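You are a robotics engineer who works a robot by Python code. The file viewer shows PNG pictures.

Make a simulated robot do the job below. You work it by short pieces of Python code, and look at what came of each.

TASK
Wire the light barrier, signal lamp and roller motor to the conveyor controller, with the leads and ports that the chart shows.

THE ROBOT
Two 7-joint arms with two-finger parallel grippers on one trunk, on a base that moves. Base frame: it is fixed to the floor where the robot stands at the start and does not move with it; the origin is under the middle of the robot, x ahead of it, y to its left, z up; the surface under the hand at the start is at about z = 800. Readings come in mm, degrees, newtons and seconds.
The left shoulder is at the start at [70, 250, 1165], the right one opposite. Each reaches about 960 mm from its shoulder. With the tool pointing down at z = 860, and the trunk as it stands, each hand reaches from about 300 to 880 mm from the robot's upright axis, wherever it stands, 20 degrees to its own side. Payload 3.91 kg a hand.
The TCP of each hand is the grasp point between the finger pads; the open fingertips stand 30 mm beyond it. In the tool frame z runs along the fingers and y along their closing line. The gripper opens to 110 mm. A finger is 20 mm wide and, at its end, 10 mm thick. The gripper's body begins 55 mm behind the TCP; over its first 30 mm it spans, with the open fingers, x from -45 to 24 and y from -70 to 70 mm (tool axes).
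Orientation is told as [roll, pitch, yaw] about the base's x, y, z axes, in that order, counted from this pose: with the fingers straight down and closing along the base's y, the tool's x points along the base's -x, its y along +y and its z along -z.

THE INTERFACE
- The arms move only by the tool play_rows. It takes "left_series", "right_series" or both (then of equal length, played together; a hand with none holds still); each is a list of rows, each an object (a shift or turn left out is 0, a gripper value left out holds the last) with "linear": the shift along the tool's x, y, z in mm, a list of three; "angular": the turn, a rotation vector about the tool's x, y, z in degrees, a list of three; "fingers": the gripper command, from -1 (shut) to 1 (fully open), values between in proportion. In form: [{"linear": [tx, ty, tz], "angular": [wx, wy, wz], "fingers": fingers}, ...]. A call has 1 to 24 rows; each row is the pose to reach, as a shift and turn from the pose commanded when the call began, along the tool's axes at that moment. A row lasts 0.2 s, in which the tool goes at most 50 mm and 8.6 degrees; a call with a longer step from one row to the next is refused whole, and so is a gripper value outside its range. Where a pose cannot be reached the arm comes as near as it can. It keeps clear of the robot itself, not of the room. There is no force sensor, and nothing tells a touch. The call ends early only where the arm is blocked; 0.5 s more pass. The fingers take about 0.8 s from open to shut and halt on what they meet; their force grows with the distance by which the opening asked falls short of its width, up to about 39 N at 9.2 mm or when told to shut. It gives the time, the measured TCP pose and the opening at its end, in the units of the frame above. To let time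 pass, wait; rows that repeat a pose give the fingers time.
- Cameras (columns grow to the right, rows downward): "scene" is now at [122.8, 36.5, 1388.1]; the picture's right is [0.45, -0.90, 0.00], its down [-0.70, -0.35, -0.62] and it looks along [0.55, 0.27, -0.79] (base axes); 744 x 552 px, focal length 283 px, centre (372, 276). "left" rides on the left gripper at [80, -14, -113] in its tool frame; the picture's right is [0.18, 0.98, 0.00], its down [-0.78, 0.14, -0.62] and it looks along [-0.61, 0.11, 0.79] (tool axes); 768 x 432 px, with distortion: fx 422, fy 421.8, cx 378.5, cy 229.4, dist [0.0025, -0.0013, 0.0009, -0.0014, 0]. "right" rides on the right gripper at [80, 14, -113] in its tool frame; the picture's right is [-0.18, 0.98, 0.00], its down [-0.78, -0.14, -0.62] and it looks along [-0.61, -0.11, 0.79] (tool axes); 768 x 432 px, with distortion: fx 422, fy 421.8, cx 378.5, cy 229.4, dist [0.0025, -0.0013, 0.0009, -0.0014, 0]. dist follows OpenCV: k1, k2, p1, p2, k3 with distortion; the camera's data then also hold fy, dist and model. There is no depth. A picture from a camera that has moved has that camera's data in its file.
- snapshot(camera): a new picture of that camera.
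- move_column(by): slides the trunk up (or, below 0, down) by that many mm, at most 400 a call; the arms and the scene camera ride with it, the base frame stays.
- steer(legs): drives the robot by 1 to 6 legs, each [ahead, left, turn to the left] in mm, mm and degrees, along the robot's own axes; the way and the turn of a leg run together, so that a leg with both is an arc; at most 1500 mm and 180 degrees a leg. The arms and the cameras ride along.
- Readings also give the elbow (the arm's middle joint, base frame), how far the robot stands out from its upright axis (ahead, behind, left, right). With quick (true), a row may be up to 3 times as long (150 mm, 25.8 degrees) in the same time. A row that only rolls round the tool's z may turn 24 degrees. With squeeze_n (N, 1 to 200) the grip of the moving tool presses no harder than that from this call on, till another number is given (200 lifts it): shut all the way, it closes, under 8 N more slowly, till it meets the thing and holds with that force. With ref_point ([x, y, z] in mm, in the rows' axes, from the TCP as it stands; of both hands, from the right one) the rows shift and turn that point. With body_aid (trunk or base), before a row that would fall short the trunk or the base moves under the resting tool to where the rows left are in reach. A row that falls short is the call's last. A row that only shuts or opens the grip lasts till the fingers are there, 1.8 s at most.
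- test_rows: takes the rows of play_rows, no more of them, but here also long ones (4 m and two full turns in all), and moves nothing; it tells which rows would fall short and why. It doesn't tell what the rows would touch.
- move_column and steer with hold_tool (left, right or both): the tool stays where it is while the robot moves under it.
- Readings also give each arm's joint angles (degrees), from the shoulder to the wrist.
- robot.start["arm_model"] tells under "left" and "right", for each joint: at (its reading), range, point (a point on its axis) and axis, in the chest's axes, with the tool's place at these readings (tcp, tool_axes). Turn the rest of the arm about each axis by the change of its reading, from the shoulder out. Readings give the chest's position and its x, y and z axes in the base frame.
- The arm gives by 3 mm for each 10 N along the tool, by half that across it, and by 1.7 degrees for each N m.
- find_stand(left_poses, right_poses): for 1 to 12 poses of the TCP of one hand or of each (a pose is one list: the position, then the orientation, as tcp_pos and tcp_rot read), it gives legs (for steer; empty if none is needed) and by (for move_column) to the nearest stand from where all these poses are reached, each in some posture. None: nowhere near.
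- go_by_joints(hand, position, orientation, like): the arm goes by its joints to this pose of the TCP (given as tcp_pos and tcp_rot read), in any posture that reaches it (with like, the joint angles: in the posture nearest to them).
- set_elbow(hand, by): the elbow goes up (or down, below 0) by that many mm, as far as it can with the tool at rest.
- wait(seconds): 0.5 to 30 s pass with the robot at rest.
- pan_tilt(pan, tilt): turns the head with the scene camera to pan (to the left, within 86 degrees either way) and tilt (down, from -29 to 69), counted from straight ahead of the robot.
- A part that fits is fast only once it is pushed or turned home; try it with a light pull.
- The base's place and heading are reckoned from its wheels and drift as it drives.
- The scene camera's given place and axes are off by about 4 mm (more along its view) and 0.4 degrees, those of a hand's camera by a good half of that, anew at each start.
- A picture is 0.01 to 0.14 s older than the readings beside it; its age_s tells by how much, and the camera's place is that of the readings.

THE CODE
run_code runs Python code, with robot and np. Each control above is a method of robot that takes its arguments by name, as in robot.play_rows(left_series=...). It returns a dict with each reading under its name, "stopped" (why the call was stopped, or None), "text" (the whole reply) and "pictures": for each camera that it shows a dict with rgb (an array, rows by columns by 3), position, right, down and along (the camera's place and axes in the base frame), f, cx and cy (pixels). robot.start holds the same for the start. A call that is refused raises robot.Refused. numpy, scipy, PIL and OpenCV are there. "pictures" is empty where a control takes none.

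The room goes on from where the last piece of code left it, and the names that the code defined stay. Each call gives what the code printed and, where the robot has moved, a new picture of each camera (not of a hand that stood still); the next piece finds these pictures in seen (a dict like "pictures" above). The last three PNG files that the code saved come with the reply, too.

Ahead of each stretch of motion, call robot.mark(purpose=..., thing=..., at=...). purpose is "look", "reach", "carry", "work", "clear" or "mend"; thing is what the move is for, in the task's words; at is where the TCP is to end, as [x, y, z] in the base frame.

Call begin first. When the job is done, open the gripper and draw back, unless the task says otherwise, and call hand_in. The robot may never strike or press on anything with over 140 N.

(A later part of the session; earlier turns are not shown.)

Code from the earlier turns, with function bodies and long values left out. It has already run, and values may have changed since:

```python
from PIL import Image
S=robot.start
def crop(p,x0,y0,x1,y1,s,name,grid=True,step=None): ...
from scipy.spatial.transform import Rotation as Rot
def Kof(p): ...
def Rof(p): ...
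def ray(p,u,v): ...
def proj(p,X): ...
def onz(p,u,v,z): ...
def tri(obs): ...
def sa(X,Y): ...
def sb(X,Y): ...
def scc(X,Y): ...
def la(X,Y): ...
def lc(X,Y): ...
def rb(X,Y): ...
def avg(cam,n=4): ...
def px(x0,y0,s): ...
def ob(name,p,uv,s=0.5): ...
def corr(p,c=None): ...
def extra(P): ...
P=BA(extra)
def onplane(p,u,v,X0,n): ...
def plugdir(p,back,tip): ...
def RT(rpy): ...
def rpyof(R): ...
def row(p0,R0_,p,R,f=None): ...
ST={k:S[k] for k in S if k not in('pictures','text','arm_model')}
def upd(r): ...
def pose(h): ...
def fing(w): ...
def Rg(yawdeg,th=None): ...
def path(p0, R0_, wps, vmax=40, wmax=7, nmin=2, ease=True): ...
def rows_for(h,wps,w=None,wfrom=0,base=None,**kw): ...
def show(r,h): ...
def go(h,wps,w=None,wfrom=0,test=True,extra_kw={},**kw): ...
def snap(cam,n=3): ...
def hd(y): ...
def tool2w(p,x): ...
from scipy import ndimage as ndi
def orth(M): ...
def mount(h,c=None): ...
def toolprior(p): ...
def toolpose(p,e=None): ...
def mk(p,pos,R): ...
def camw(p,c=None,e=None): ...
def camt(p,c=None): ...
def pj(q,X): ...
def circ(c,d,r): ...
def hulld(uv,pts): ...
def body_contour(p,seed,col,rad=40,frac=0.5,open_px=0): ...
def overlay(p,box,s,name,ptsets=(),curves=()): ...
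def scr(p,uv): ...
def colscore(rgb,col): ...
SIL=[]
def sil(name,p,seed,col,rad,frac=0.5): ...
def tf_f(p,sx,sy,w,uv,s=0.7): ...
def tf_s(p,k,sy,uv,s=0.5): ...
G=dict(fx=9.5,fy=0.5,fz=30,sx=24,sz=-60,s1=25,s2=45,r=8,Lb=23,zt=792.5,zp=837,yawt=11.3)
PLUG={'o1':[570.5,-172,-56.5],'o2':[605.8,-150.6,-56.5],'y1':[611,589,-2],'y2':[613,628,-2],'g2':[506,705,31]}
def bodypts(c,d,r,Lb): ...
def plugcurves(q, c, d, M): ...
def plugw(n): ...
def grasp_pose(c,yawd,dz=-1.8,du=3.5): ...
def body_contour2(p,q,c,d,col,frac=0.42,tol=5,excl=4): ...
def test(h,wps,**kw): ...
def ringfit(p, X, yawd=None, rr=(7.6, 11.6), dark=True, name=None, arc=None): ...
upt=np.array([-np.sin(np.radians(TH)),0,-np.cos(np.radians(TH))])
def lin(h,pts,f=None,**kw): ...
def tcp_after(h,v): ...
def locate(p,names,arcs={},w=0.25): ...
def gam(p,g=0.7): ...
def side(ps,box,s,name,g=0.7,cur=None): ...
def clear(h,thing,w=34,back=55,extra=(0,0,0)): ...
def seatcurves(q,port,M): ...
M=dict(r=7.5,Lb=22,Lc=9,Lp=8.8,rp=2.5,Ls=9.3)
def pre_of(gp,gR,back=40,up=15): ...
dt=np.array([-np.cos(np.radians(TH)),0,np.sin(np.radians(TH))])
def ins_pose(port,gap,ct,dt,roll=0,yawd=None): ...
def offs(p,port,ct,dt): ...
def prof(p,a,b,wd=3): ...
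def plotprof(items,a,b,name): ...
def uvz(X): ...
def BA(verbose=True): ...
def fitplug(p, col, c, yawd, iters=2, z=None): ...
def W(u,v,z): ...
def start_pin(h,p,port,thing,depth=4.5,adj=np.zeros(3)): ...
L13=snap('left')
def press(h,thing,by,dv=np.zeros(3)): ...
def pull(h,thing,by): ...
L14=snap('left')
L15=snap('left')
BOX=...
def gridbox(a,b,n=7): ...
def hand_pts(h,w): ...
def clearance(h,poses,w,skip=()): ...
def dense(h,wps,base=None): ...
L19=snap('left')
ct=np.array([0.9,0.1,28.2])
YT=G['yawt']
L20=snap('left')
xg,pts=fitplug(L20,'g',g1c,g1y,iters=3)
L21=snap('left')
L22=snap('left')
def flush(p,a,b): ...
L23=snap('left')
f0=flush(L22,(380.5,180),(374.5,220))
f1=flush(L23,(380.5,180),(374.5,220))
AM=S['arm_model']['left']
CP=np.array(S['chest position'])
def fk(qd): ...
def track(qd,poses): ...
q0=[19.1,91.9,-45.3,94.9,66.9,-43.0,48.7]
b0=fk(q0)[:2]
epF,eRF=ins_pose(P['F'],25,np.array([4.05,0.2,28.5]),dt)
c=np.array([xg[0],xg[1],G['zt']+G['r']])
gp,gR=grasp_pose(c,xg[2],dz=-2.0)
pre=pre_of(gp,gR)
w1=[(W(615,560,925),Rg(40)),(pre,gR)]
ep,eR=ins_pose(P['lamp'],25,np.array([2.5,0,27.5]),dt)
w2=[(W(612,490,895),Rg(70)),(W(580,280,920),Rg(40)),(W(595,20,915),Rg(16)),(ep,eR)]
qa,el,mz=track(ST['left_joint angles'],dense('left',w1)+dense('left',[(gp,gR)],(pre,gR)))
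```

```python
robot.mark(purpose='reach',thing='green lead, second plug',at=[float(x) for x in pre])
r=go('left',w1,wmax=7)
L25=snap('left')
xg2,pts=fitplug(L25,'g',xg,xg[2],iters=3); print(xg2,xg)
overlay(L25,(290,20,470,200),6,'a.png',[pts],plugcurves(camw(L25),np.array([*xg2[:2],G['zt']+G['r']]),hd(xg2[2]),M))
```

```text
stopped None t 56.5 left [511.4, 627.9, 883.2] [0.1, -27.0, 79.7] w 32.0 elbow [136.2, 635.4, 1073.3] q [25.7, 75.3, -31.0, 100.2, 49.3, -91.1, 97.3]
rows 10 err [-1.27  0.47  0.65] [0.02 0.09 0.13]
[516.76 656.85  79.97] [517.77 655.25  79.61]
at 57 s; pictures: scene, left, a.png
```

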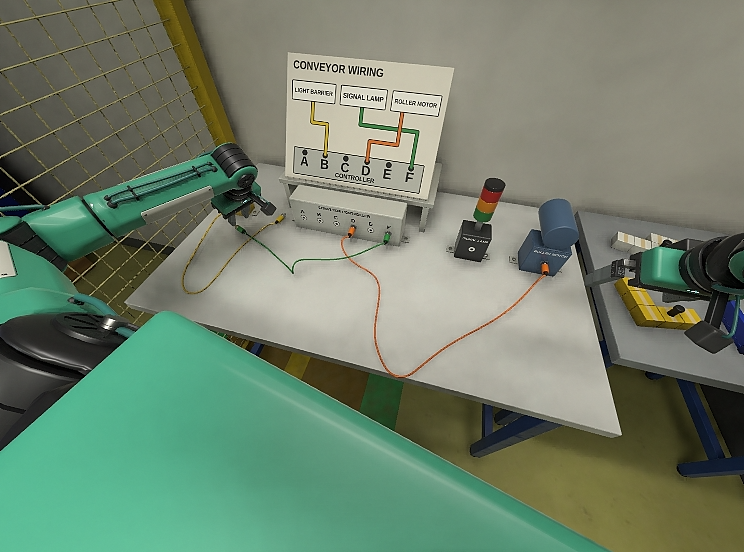

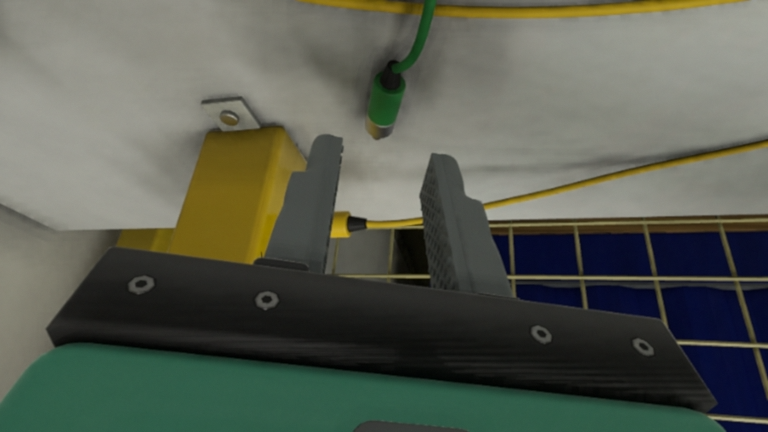

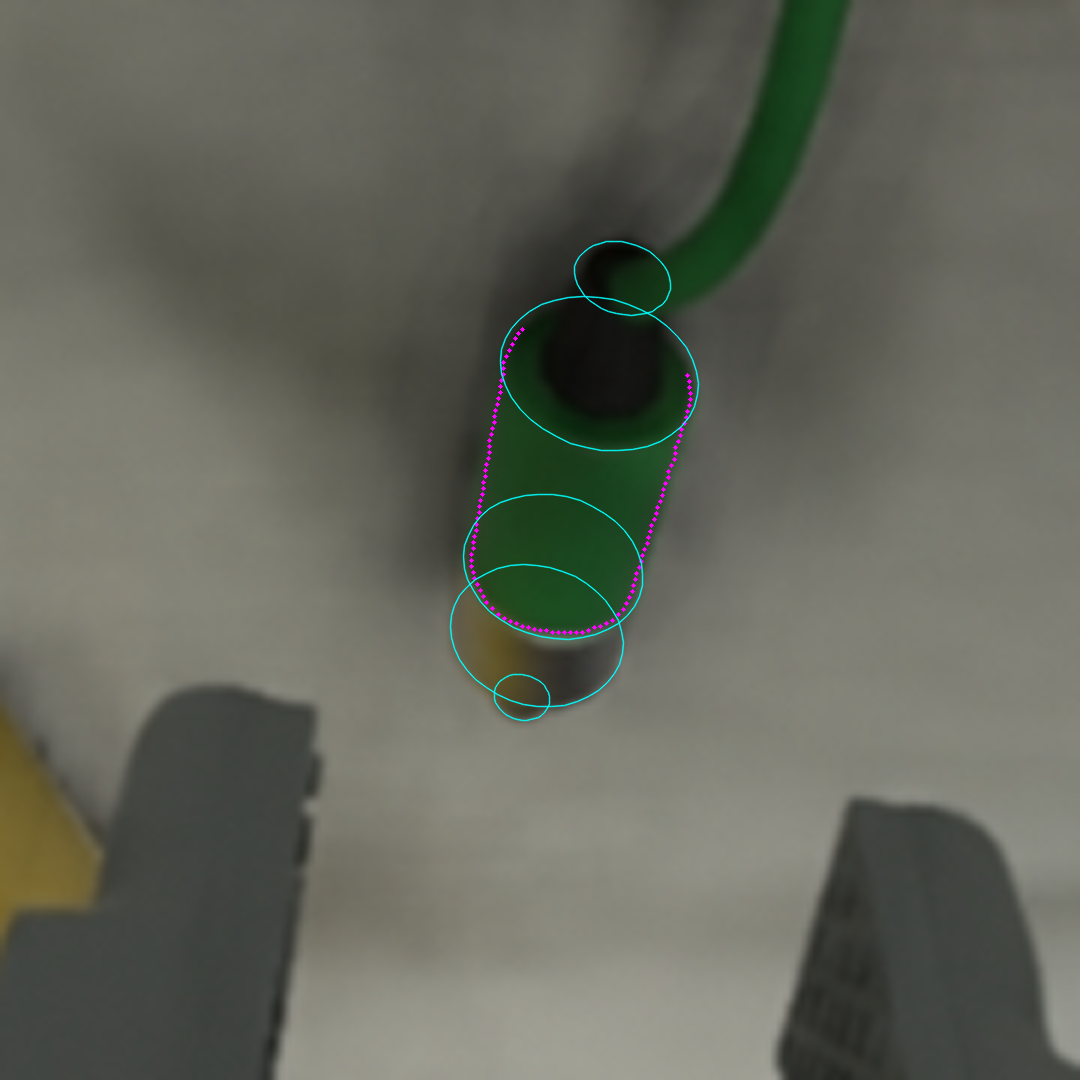

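```python
PLUG['g1b']=xg2; SIL.append(('g1b',L25,pts)); SIL.append(('g1b',L20,fitplug(L20,'g',xg,xg[2])[1]))
BA(False); c,d=plugw('g1b'); gp,gR=grasp_pose(c,PLUG['g1b'][2],dz=-2.0); print(PLUG['g1b'],L25['e'])
robot.mark(purpose='reach',thing='green lead, second plug',at=[float(x) for x in gp])
r=go('left',[(gp,gR)],base=toolpose(L25),vmax=25)
L26=snap('left')
x,pts=fitplug(L26,'g',PLUG['g1b'],PLUG['g1b'][2]); SIL.append(('g1b',L26,pts))
BA(False); c,d=plugw('g1b')
pt,Rt=toolpose(L26); ct=Rt.T@(c-pt); print('plug in tool',ct,Rt.T@d,L26['e'])
r=robot.play_rows(left_series=[{'fingers':-1}]); upd(r); show(r,'left')
L27=snap('left')
ct[1]=0.1
Image.fromarray(np.hstack([overlay(gam(L26),(350,112,412,216),9,None,[pts],plugcurves(camw(L26),c,d,M)),overlay(gam(L27),(350,112,412,216),9,None,[],plugcurves(camt(L27),ct,dt,M))])).save('a.png')
```

```text
[517.19 655.34  79.89] [ 0.5  -0.44 -0.34  0.01  0.01 -0.  ]
stopped None t 57.6 left [513.7, 646.9, 832.3] [0.0, -27.0, 79.6] w 32.0 elbow [135.2, 630.3, 1056.6] q [23.8, 73.2, -33.8, 94.6, 46.8, -84.8, 96.5]
rows 3 err [-1.71  1.52  0.02] [-0.   -0.   -0.29]
plug in tool [ 3.3  -0.35 26.07] [-0.89  0.    0.45] [ 0.38  0.11  0.3   0.   -0.   -0.  ]
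stopped None t 58.1 left [514.6, 645.5, 831.2] [0.1, -26.9, 80.1] w 13.9 elbow [135.1, 626.5, 1055.5] q [23.9, 73.0, -33.8, 94.4, 46.7, -85.1, 96.8]
at 58 s; pictures: scene, left, a.png
```

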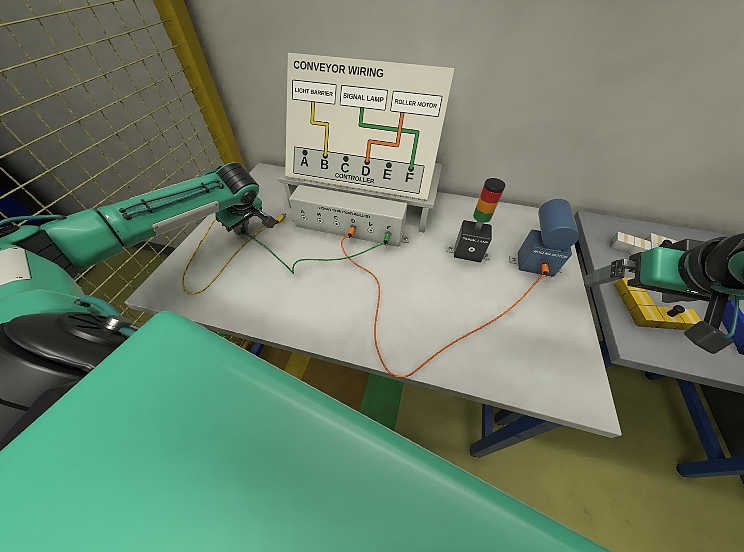

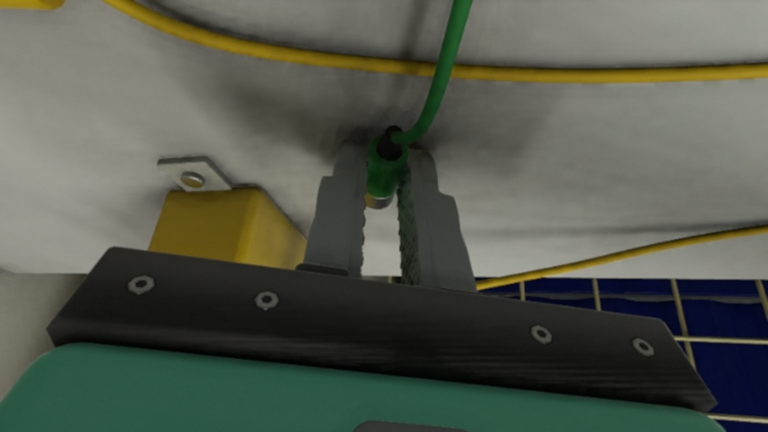

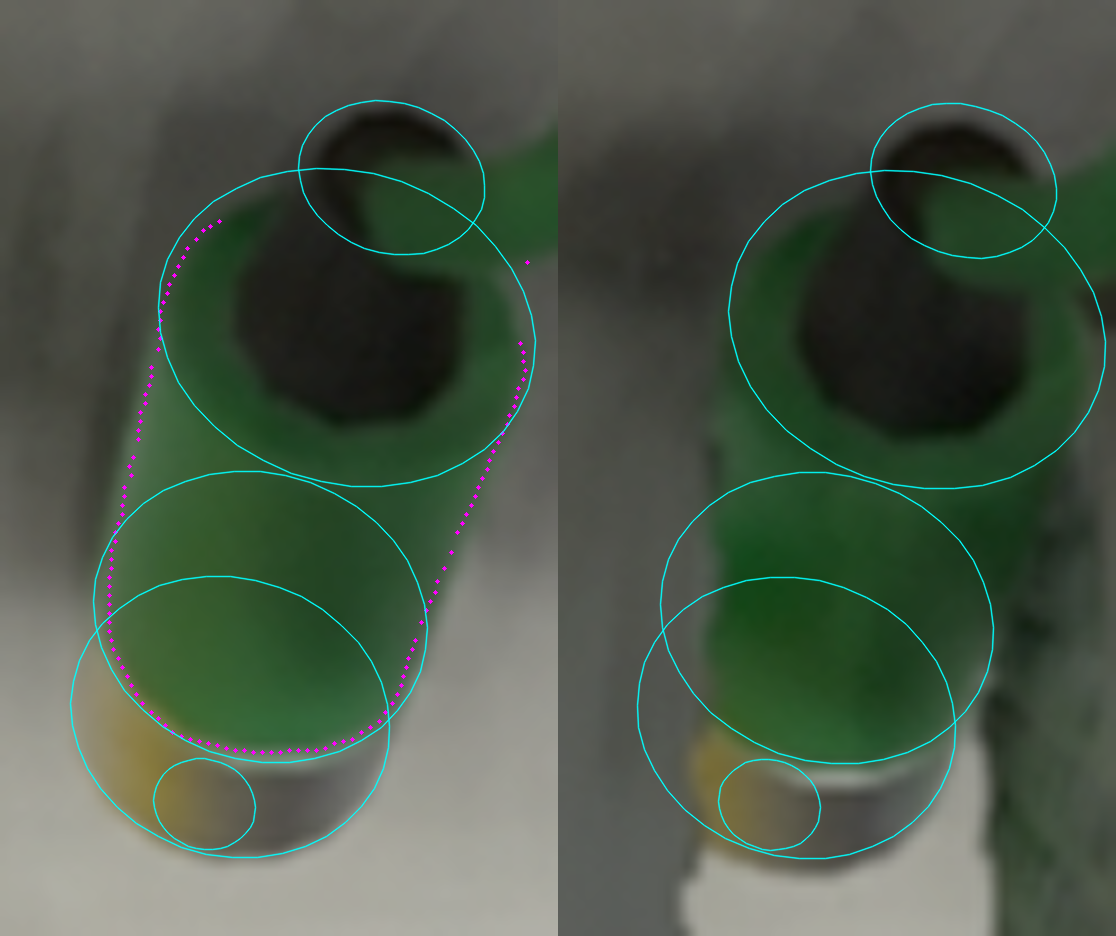

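```python
ct=np.array([2.9,-0.2,25.9])
ep,eR=ins_pose(P['lamp'],25,ct,dt)
w2=[(W(612,490,895),Rg(70)),(W(580,280,920),Rg(40)),(W(595,20,915),Rg(16)),(ep,eR)]
print(clearance('left',dense('left',w2),14),clearance('left',[(ep+hd(YT)*35,eR)],32))
robot.mark(purpose='carry',thing='green lead to the signal lamp',at=[float(x) for x in ep])
r=go('left',w2,vmax=38)
L28=snap('left'); sc6=snap('scene',3)
overlay(gam(L28),(330,100,440,260),7,'a.png',[pj(camw(L28),P['lamp'])],plugcurves(camt(L28),ct,dt,M))
crop(sc6,290,180,560,340,5,'b.png')
```

```text
[(('fing', 'table'), 9.0), (('fing', 'lamp'), 39.8), (('body', 'bar'), 43.0), (('fing', 'barplug'), 46.4), (('fing', 'bar'), 46.8)] [(('fing', 'lamp'), 4.8), (('body', 'tower'), 23.2), (('fing', 'tower'), 32.2), (('fing', 'table'), 38.9), (('wrist', 'tower'), 46.0)]
stopped None t 63.0 left [644.5, 14.7, 869.9] [-0.1, -27.1, 11.2] w 13.9 elbow [399.6, 322.4, 947.0] q [55.0, 12.6, -63.0, 92.8, 28.2, -99.2, 71.8]
rows 19 err [-2.14  0.86  0.72] [-0.07 -0.12 -0.32]
at 63 s; pictures: scene, left, a.png, b.png
```

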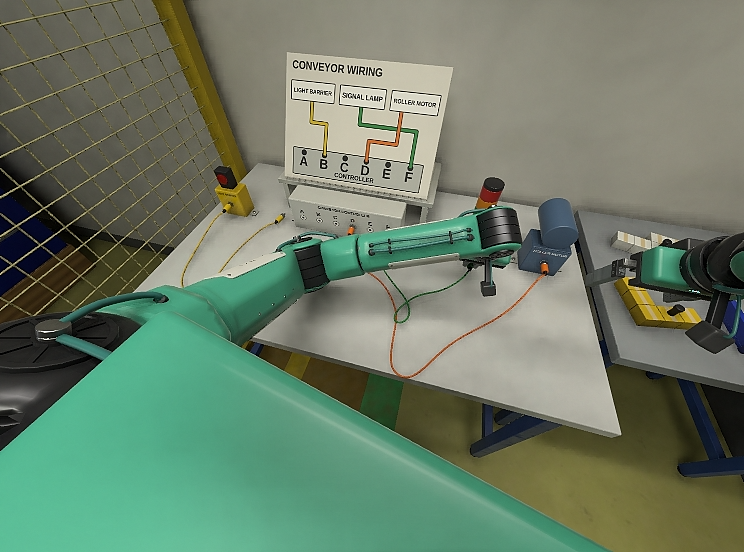

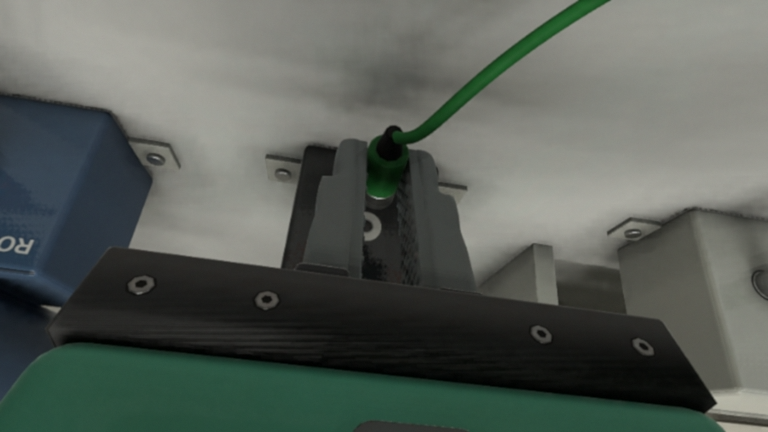

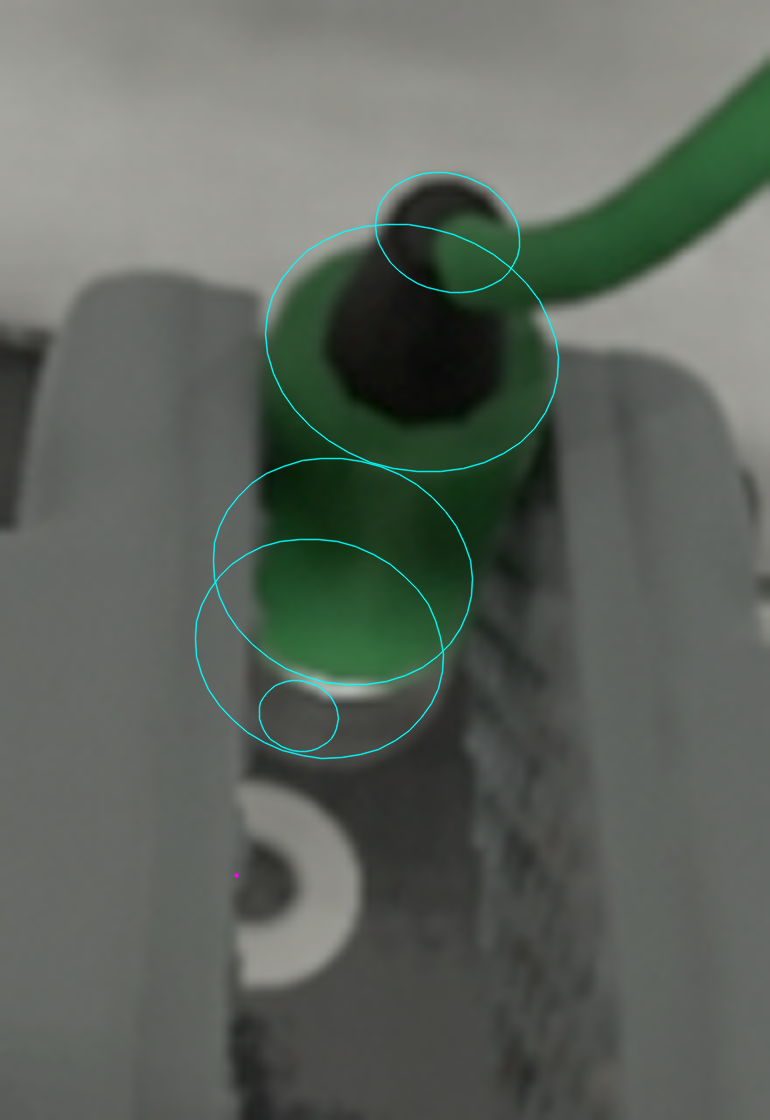

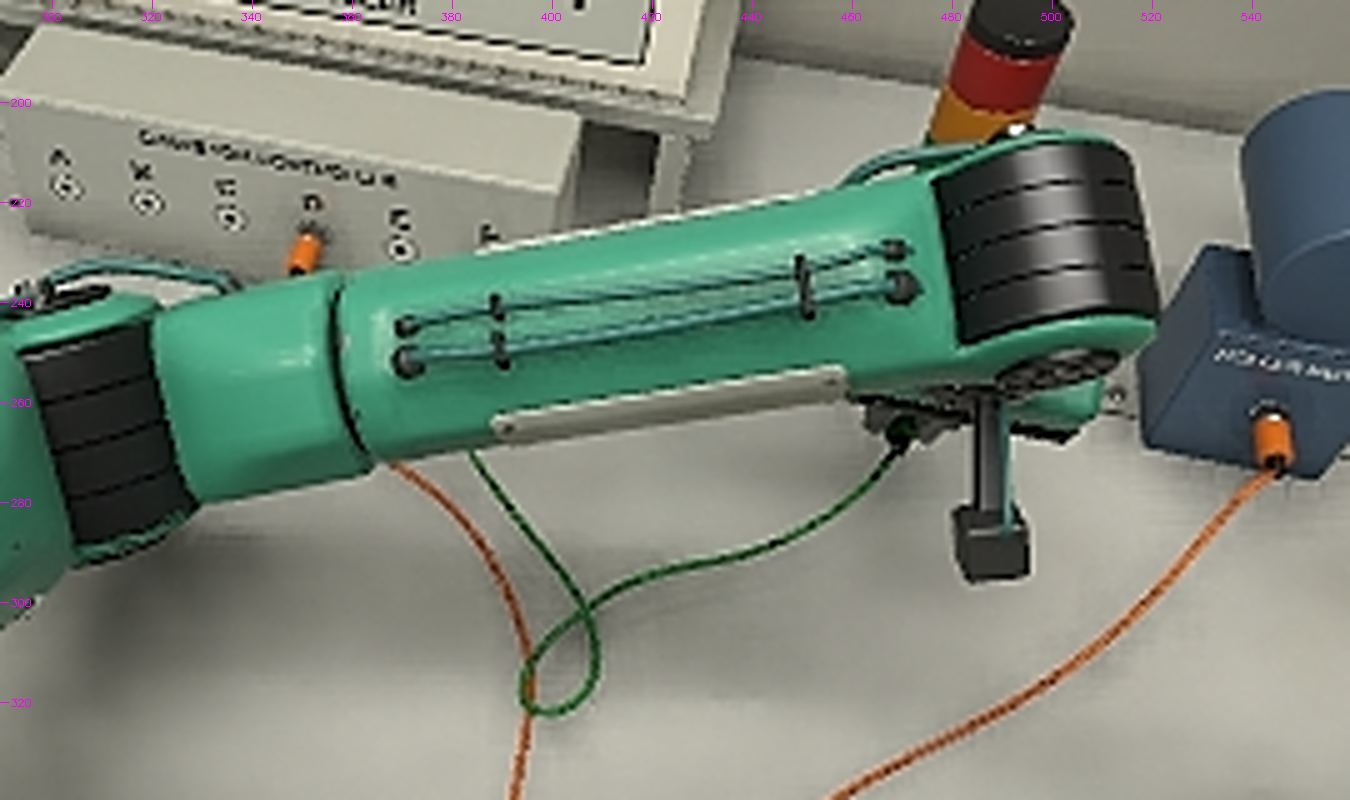

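```python
ct=np.array([2.3,-0.1,26.05])
for n,uv,rad in locate(L28,['lamp'],arcs={'lamp':(88,272)}): ob(n,L28,uv,0.25)
print(pj(camw(L28),P['s2']),pj(camw(L28),P['s3']))
ob('s2',L28,(155.7,158.6),0.8); ob('s3',L28,(632.5,234.3),0.8)
BA(False); rf=ringfit(L28,P['lamp'],arc=(88,272)); print(L28['e'],rf[:3],P['lamp'],offs(L28,P['lamp'],ct,dt))
Image.fromarray(np.hstack([rf[3][:352],overlay(L28,(134,137,178,181),8,None,[(155.7,158.6),pj(camw(L28),P['s2'])]),overlay(L28,(610,212,654,256),8,None,[(632.5,234.3),pj(camw(L28),P['s3'])])])).save('b.png')
```

```text
e [ 0.07 -0.85 -0.35  0.    0.    0.  ] res [-0.1  -0.06] rad [np.float64(8.03)]
[154.64 158.9 ] [633.25 233.05]
[-0.24 -0.74 -0.16  0.04  0.01 -0.03] (array([364.95, 225.56]), np.float64(8.038632599879035), array([ 0.  , -0.01])) [708.29  26.33 844.89] (np.float64(26.449733687506946), array([0.53, 0.14, 1.03]))
at 63 s; pictures: b.png
```

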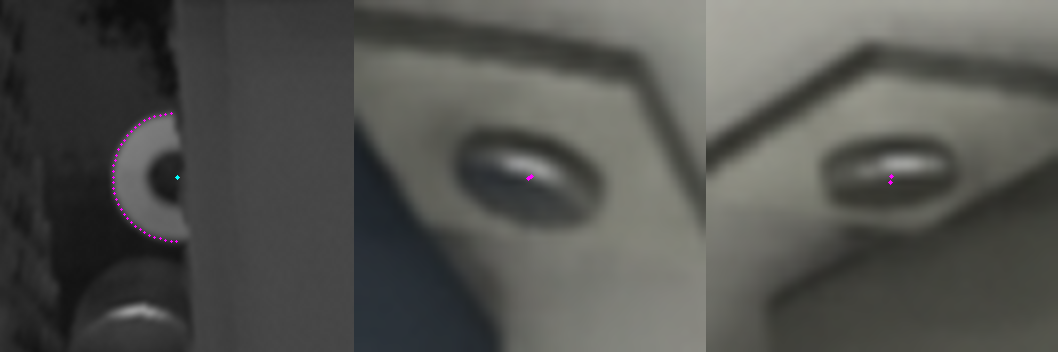

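```python
r=start_pin('left',L28,P['lamp'],'green lead to the signal lamp',adj=upt*0.25)
L29=snap('left'); print(offs(L29,P['lamp'],ct,dt))
side([L28,L29,L13],(350,112,416,226),8,'a.png')
```

```text
gap,e 26.449733687506946 [0.41 0.14 0.81]
stopped None t 64.5 left [672.4, 18.6, 868.5] [0.0, -27.0, 11.4] w 13.9 elbow [404.2, 312.9, 949.8] q [56.4, 11.7, -62.1, 87.3, 28.7, -96.3, 68.8]
(np.float64(-2.6928626424963618), array([0.06, 1.17, 0.11]))
at 65 s; pictures: scene, left, a.png
```

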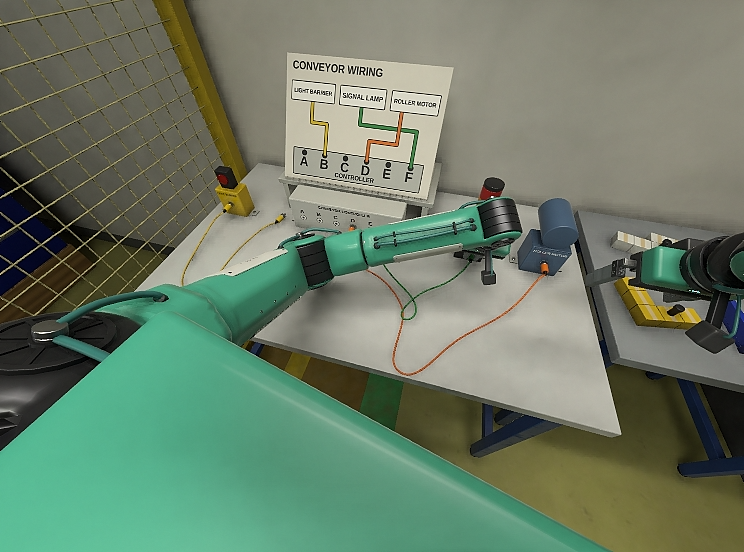

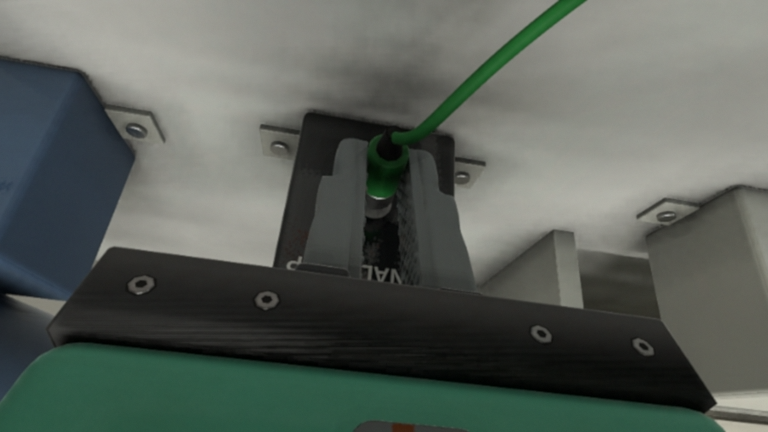

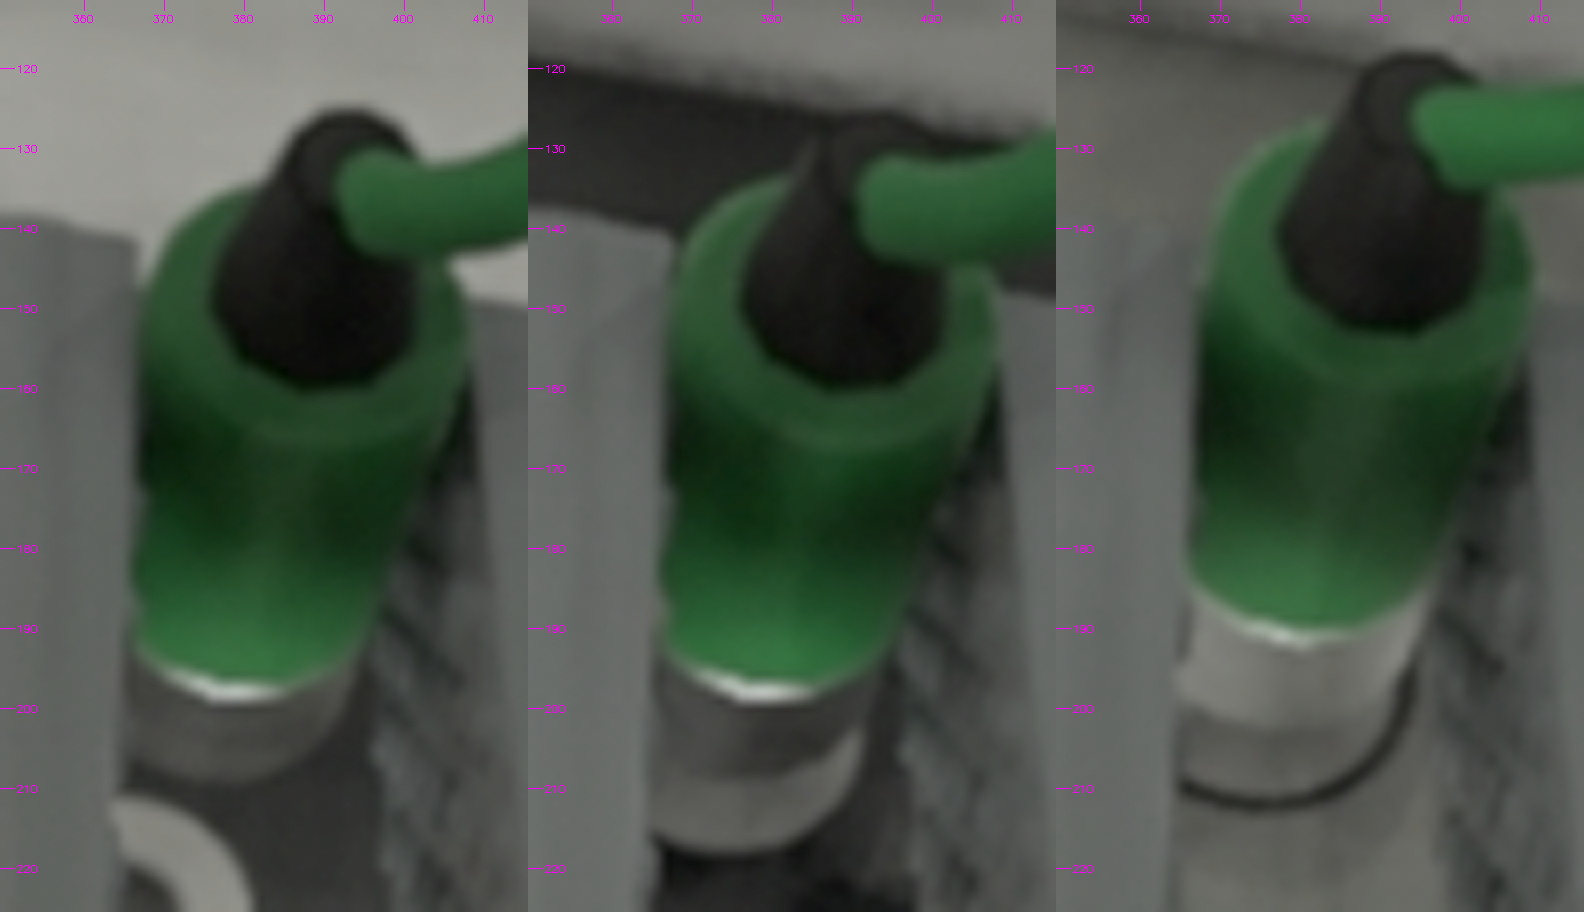

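```python
r=press('left','press the green plug into the signal lamp',13)
L30=snap('left'); print(offs(L30,P['lamp'],ct,dt))
side([L29,L30,L14],(350,112,416,226),8,'a.png')
plotprof([('L29',L29),('L30',L30),('L14',L14),('L22',L22)],(380.5,180),(374.5,220),'b.png')
```

```text
stopped None t 65.7 left [679.1, 19.4, 869.0] [0.3, -26.3, 11.3] w 13.9 elbow [405.6, 310.9, 952.1] q [56.8, 11.3, -61.7, 85.2, 29.4, -95.8, 67.6]
(np.float64(-9.372755350755874), array([0.13, 0.89, 0.25]))
at 66 s; pictures: scene, left, a.png, b.png
```

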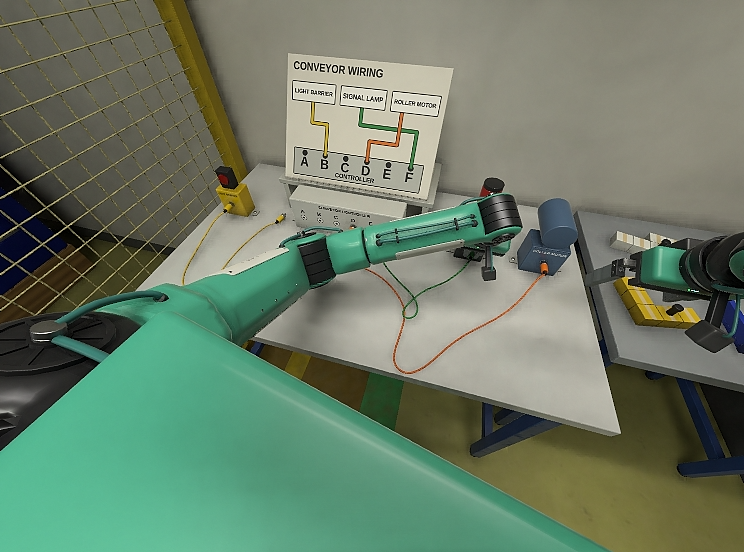

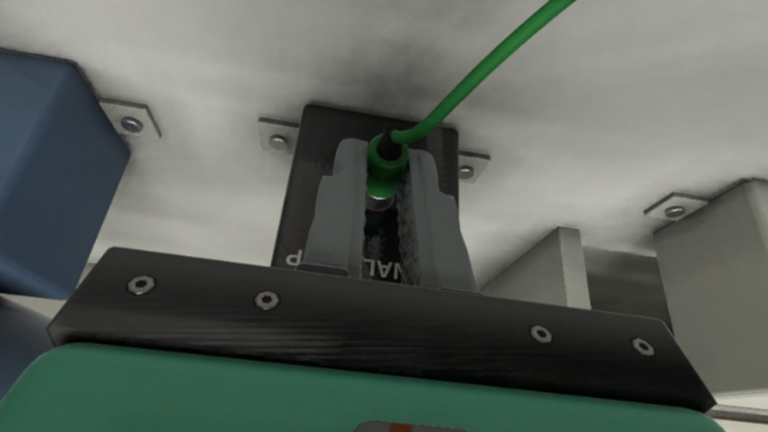

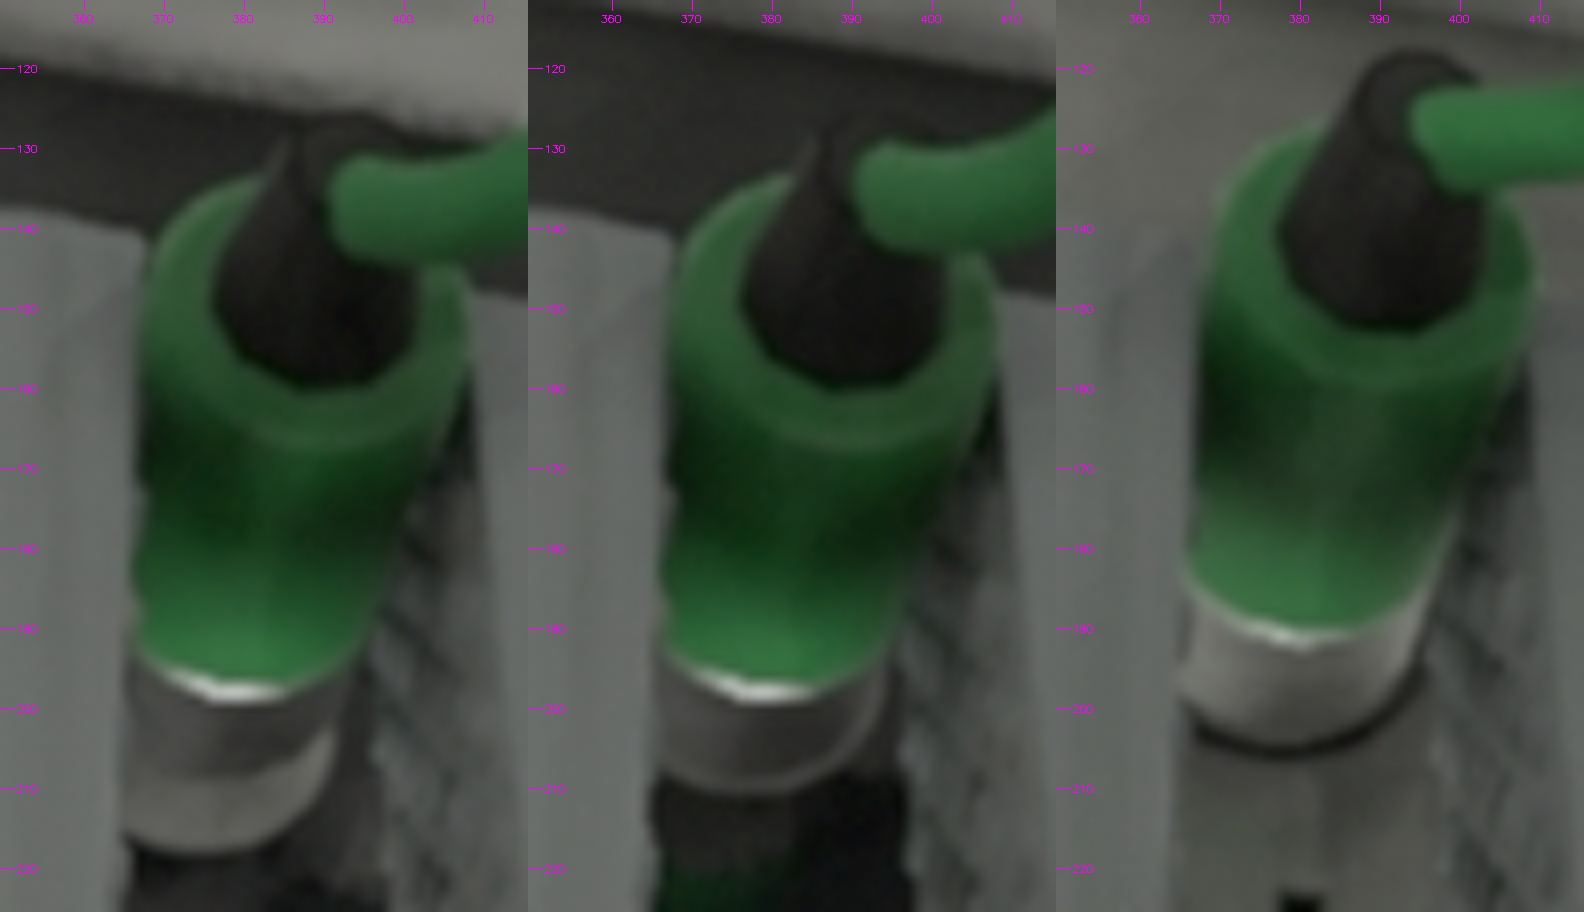

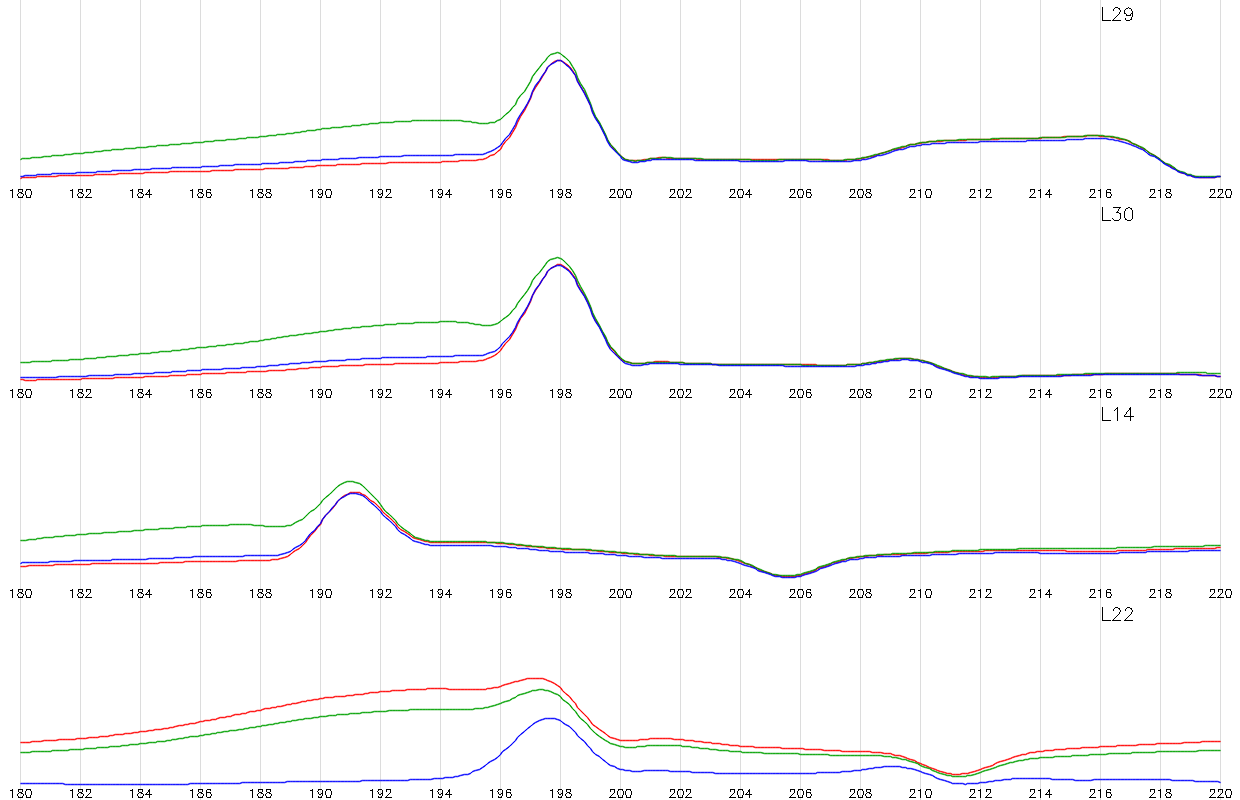

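```python
def flush2(p,a=(380.5,180),b=(374.5,220)):
    y,v=prof(p,a,b,2); g=ndi.gaussian_filter1d(v[:,1],3,order=1); bl=v[:,2]
    m=(y>188)&(y<202); i=np.where(m)[0][bl[m].argmax()]
    m2=(y>y[i]+9)&(y<y[i]+24); j=np.where(m2)[0][g[m2].argmin()]
    return float(round(y[j]-y[i],1))
r=pull('left','light pull on the green plug in the signal lamp',9.8)
L31=snap('left'); print(offs(L31,P['lamp'],ct,dt))
f0,f1=flush2(L30),flush2(L31); print(f0,f1,flush2(L15),flush2(L23))
side([L30,L31],(350,112,416,226),8,'a.png')
if abs(f1-f0)<0.6:
    r=clear('left','green plug in the signal lamp',w=31); L32=snap('left'); crop(gam(L32),330,30,470,170,6,'b.png')
```

```text
stopped None t 66.5 left [678.6, 19.4, 868.5] [0.0, -27.3, 11.4] w 13.9 elbow [407.3, 311.4, 954.8] q [56.5, 11.6, -61.9, 86.6, 28.4, -95.9, 68.3]
(np.float64(-8.819074196094217), array([0.02, 1.05, 0.04]))
12.7 12.9 13.4 12.6
stopped None t 68.0 left [652.9, 14.8, 916.9] [0.1, -27.3, 11.4] w 30.4 elbow [413.8, 316.4, 966.1] q [58.7, 11.9, -60.9, 93.1, 30.7, -103.0, 70.6]
at 68 s; pictures: scene, left, a.png, b.png
```

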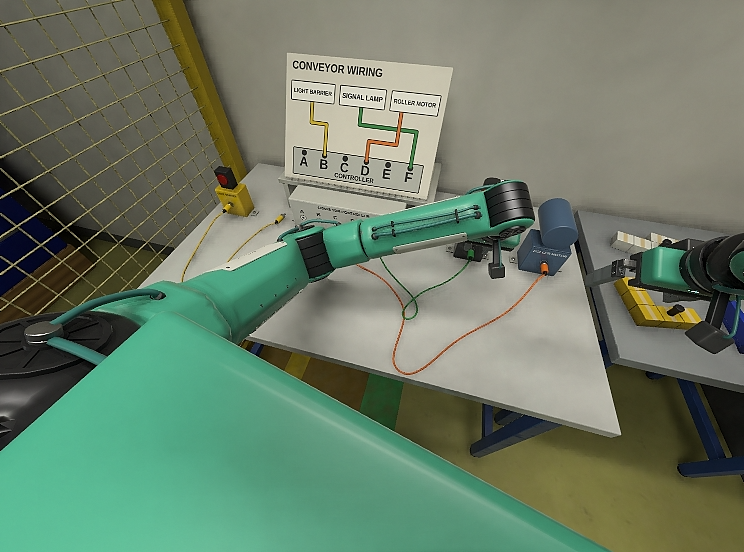

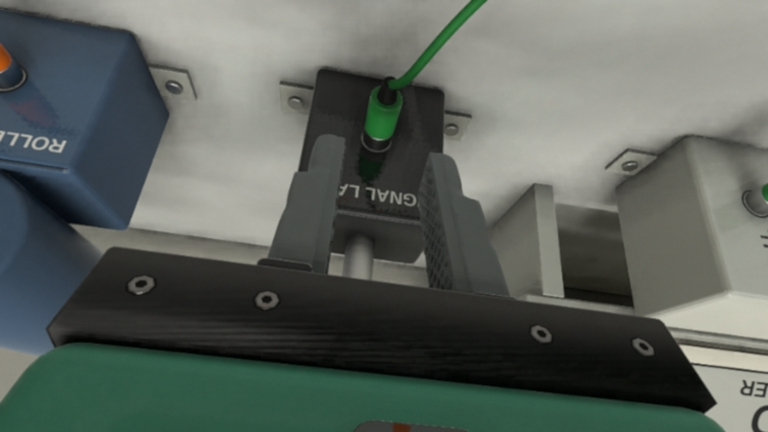

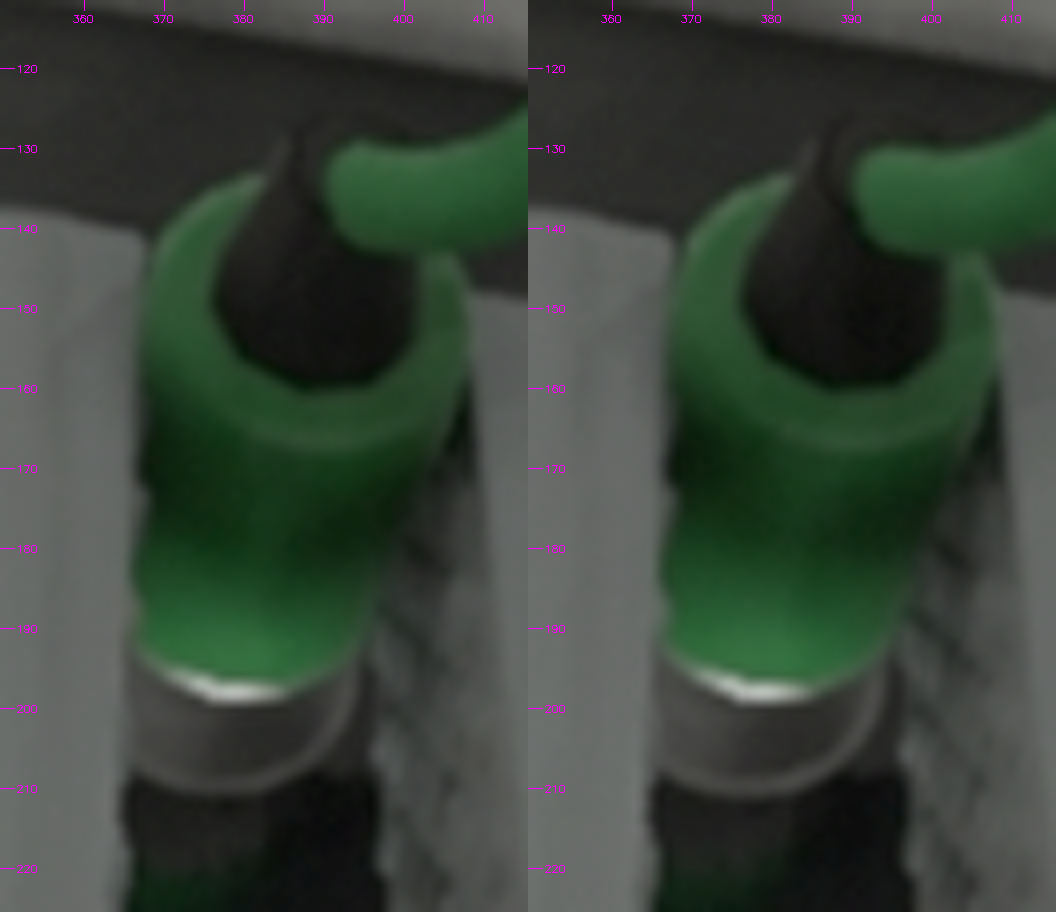

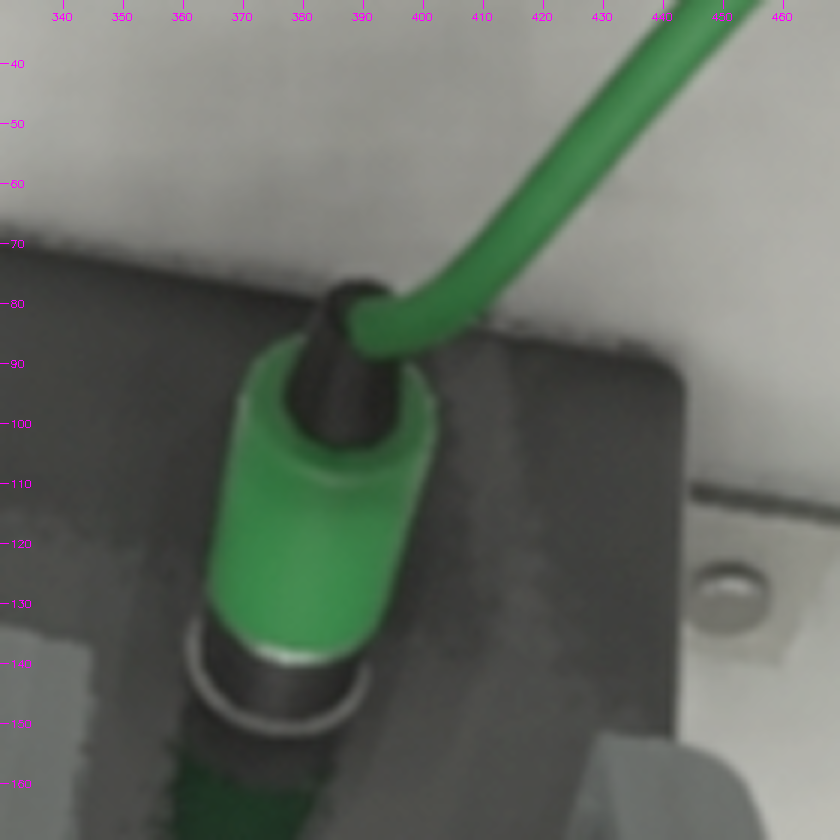

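```python
BOX['ctrl']=([699,75,799],[790,397,904]); BOX['lampplug']=([657,-123,836],[699,-106,853])
TH=31.; dt=np.array([-np.cos(np.radians(TH)),0,np.sin(np.radians(TH))]); upt=np.array([-np.sin(np.radians(TH)),0,-np.cos(np.radians(TH))])
c,d=plugw('y1'); gp,gR=grasp_pose(c,-4.5,dz=-1.3); pre=pre_of(gp,gR); print(uvz(pre))
w1=[(W(610,60,935),Rg(9,28)),(W(620,350,930),Rg(0,30)),(pre,gR)]
print(clearance('left',dense('left',w1),31),clearance('left',dense('left',[(gp,gR)],(pre,gR)),31),sep='\n')
print(track(ST['left_joint angles'],dense('left',w1)))
robot.mark(purpose='reach',thing='yellow lead, second plug',at=[float(x) for x in pre])
r=go('left',w1)
L33=snap('left')
xy,pts=fitplug(L33,'y',PLUG['y1'],PLUG['y1'][2],iters=3); print(xy,PLUG['y1'])
overlay(L33,(290,20,470,200),6,'a.png',[pts],plugcurves(camw(L33),np.array([*xy[:2],G['zt']+G['r']]),hd(xy[2]),M))
```

```text
[676.61 462.83 881.33]
[(('fing', 'ctrl'), 24.7), (('fing', 'lampplug'), 35.6), (('fing', 'lamp'), 36.0), (('fing', 'tower'), 46.5), (('fing', 'table'), 51.5)]
[(('fing', 'table'), 2.2), (('body', 'ctrl'), 9.0), (('fing', 'ctrl'), 27.3), (('body', 'bar'), 42.4), (('body', 'shelf'), 52.4)]
(array([ 27.6 ,  83.38, -39.86,  97.02,  77.92, -48.24,   9.13]), array([ 111.25,  645.02, 1121.54]), np.float64(962.8435535749267))
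stopped None t 72.2 left [572.1, 588.3, 881.9] [0.0, -31.1, -4.6] w 30.4 elbow [113.0, 643.4, 1117.9] q [27.4, 82.9, -38.9, 96.6, 77.7, -48.5, 8.7]
rows 16 err [0.32 0.86 0.57] [-0.01 -0.1  -0.1 ]
[606.58 583.83  -0.3 ] [604.23 584.89  -3.58]
at 72 s; pictures: scene, left, a.png
```

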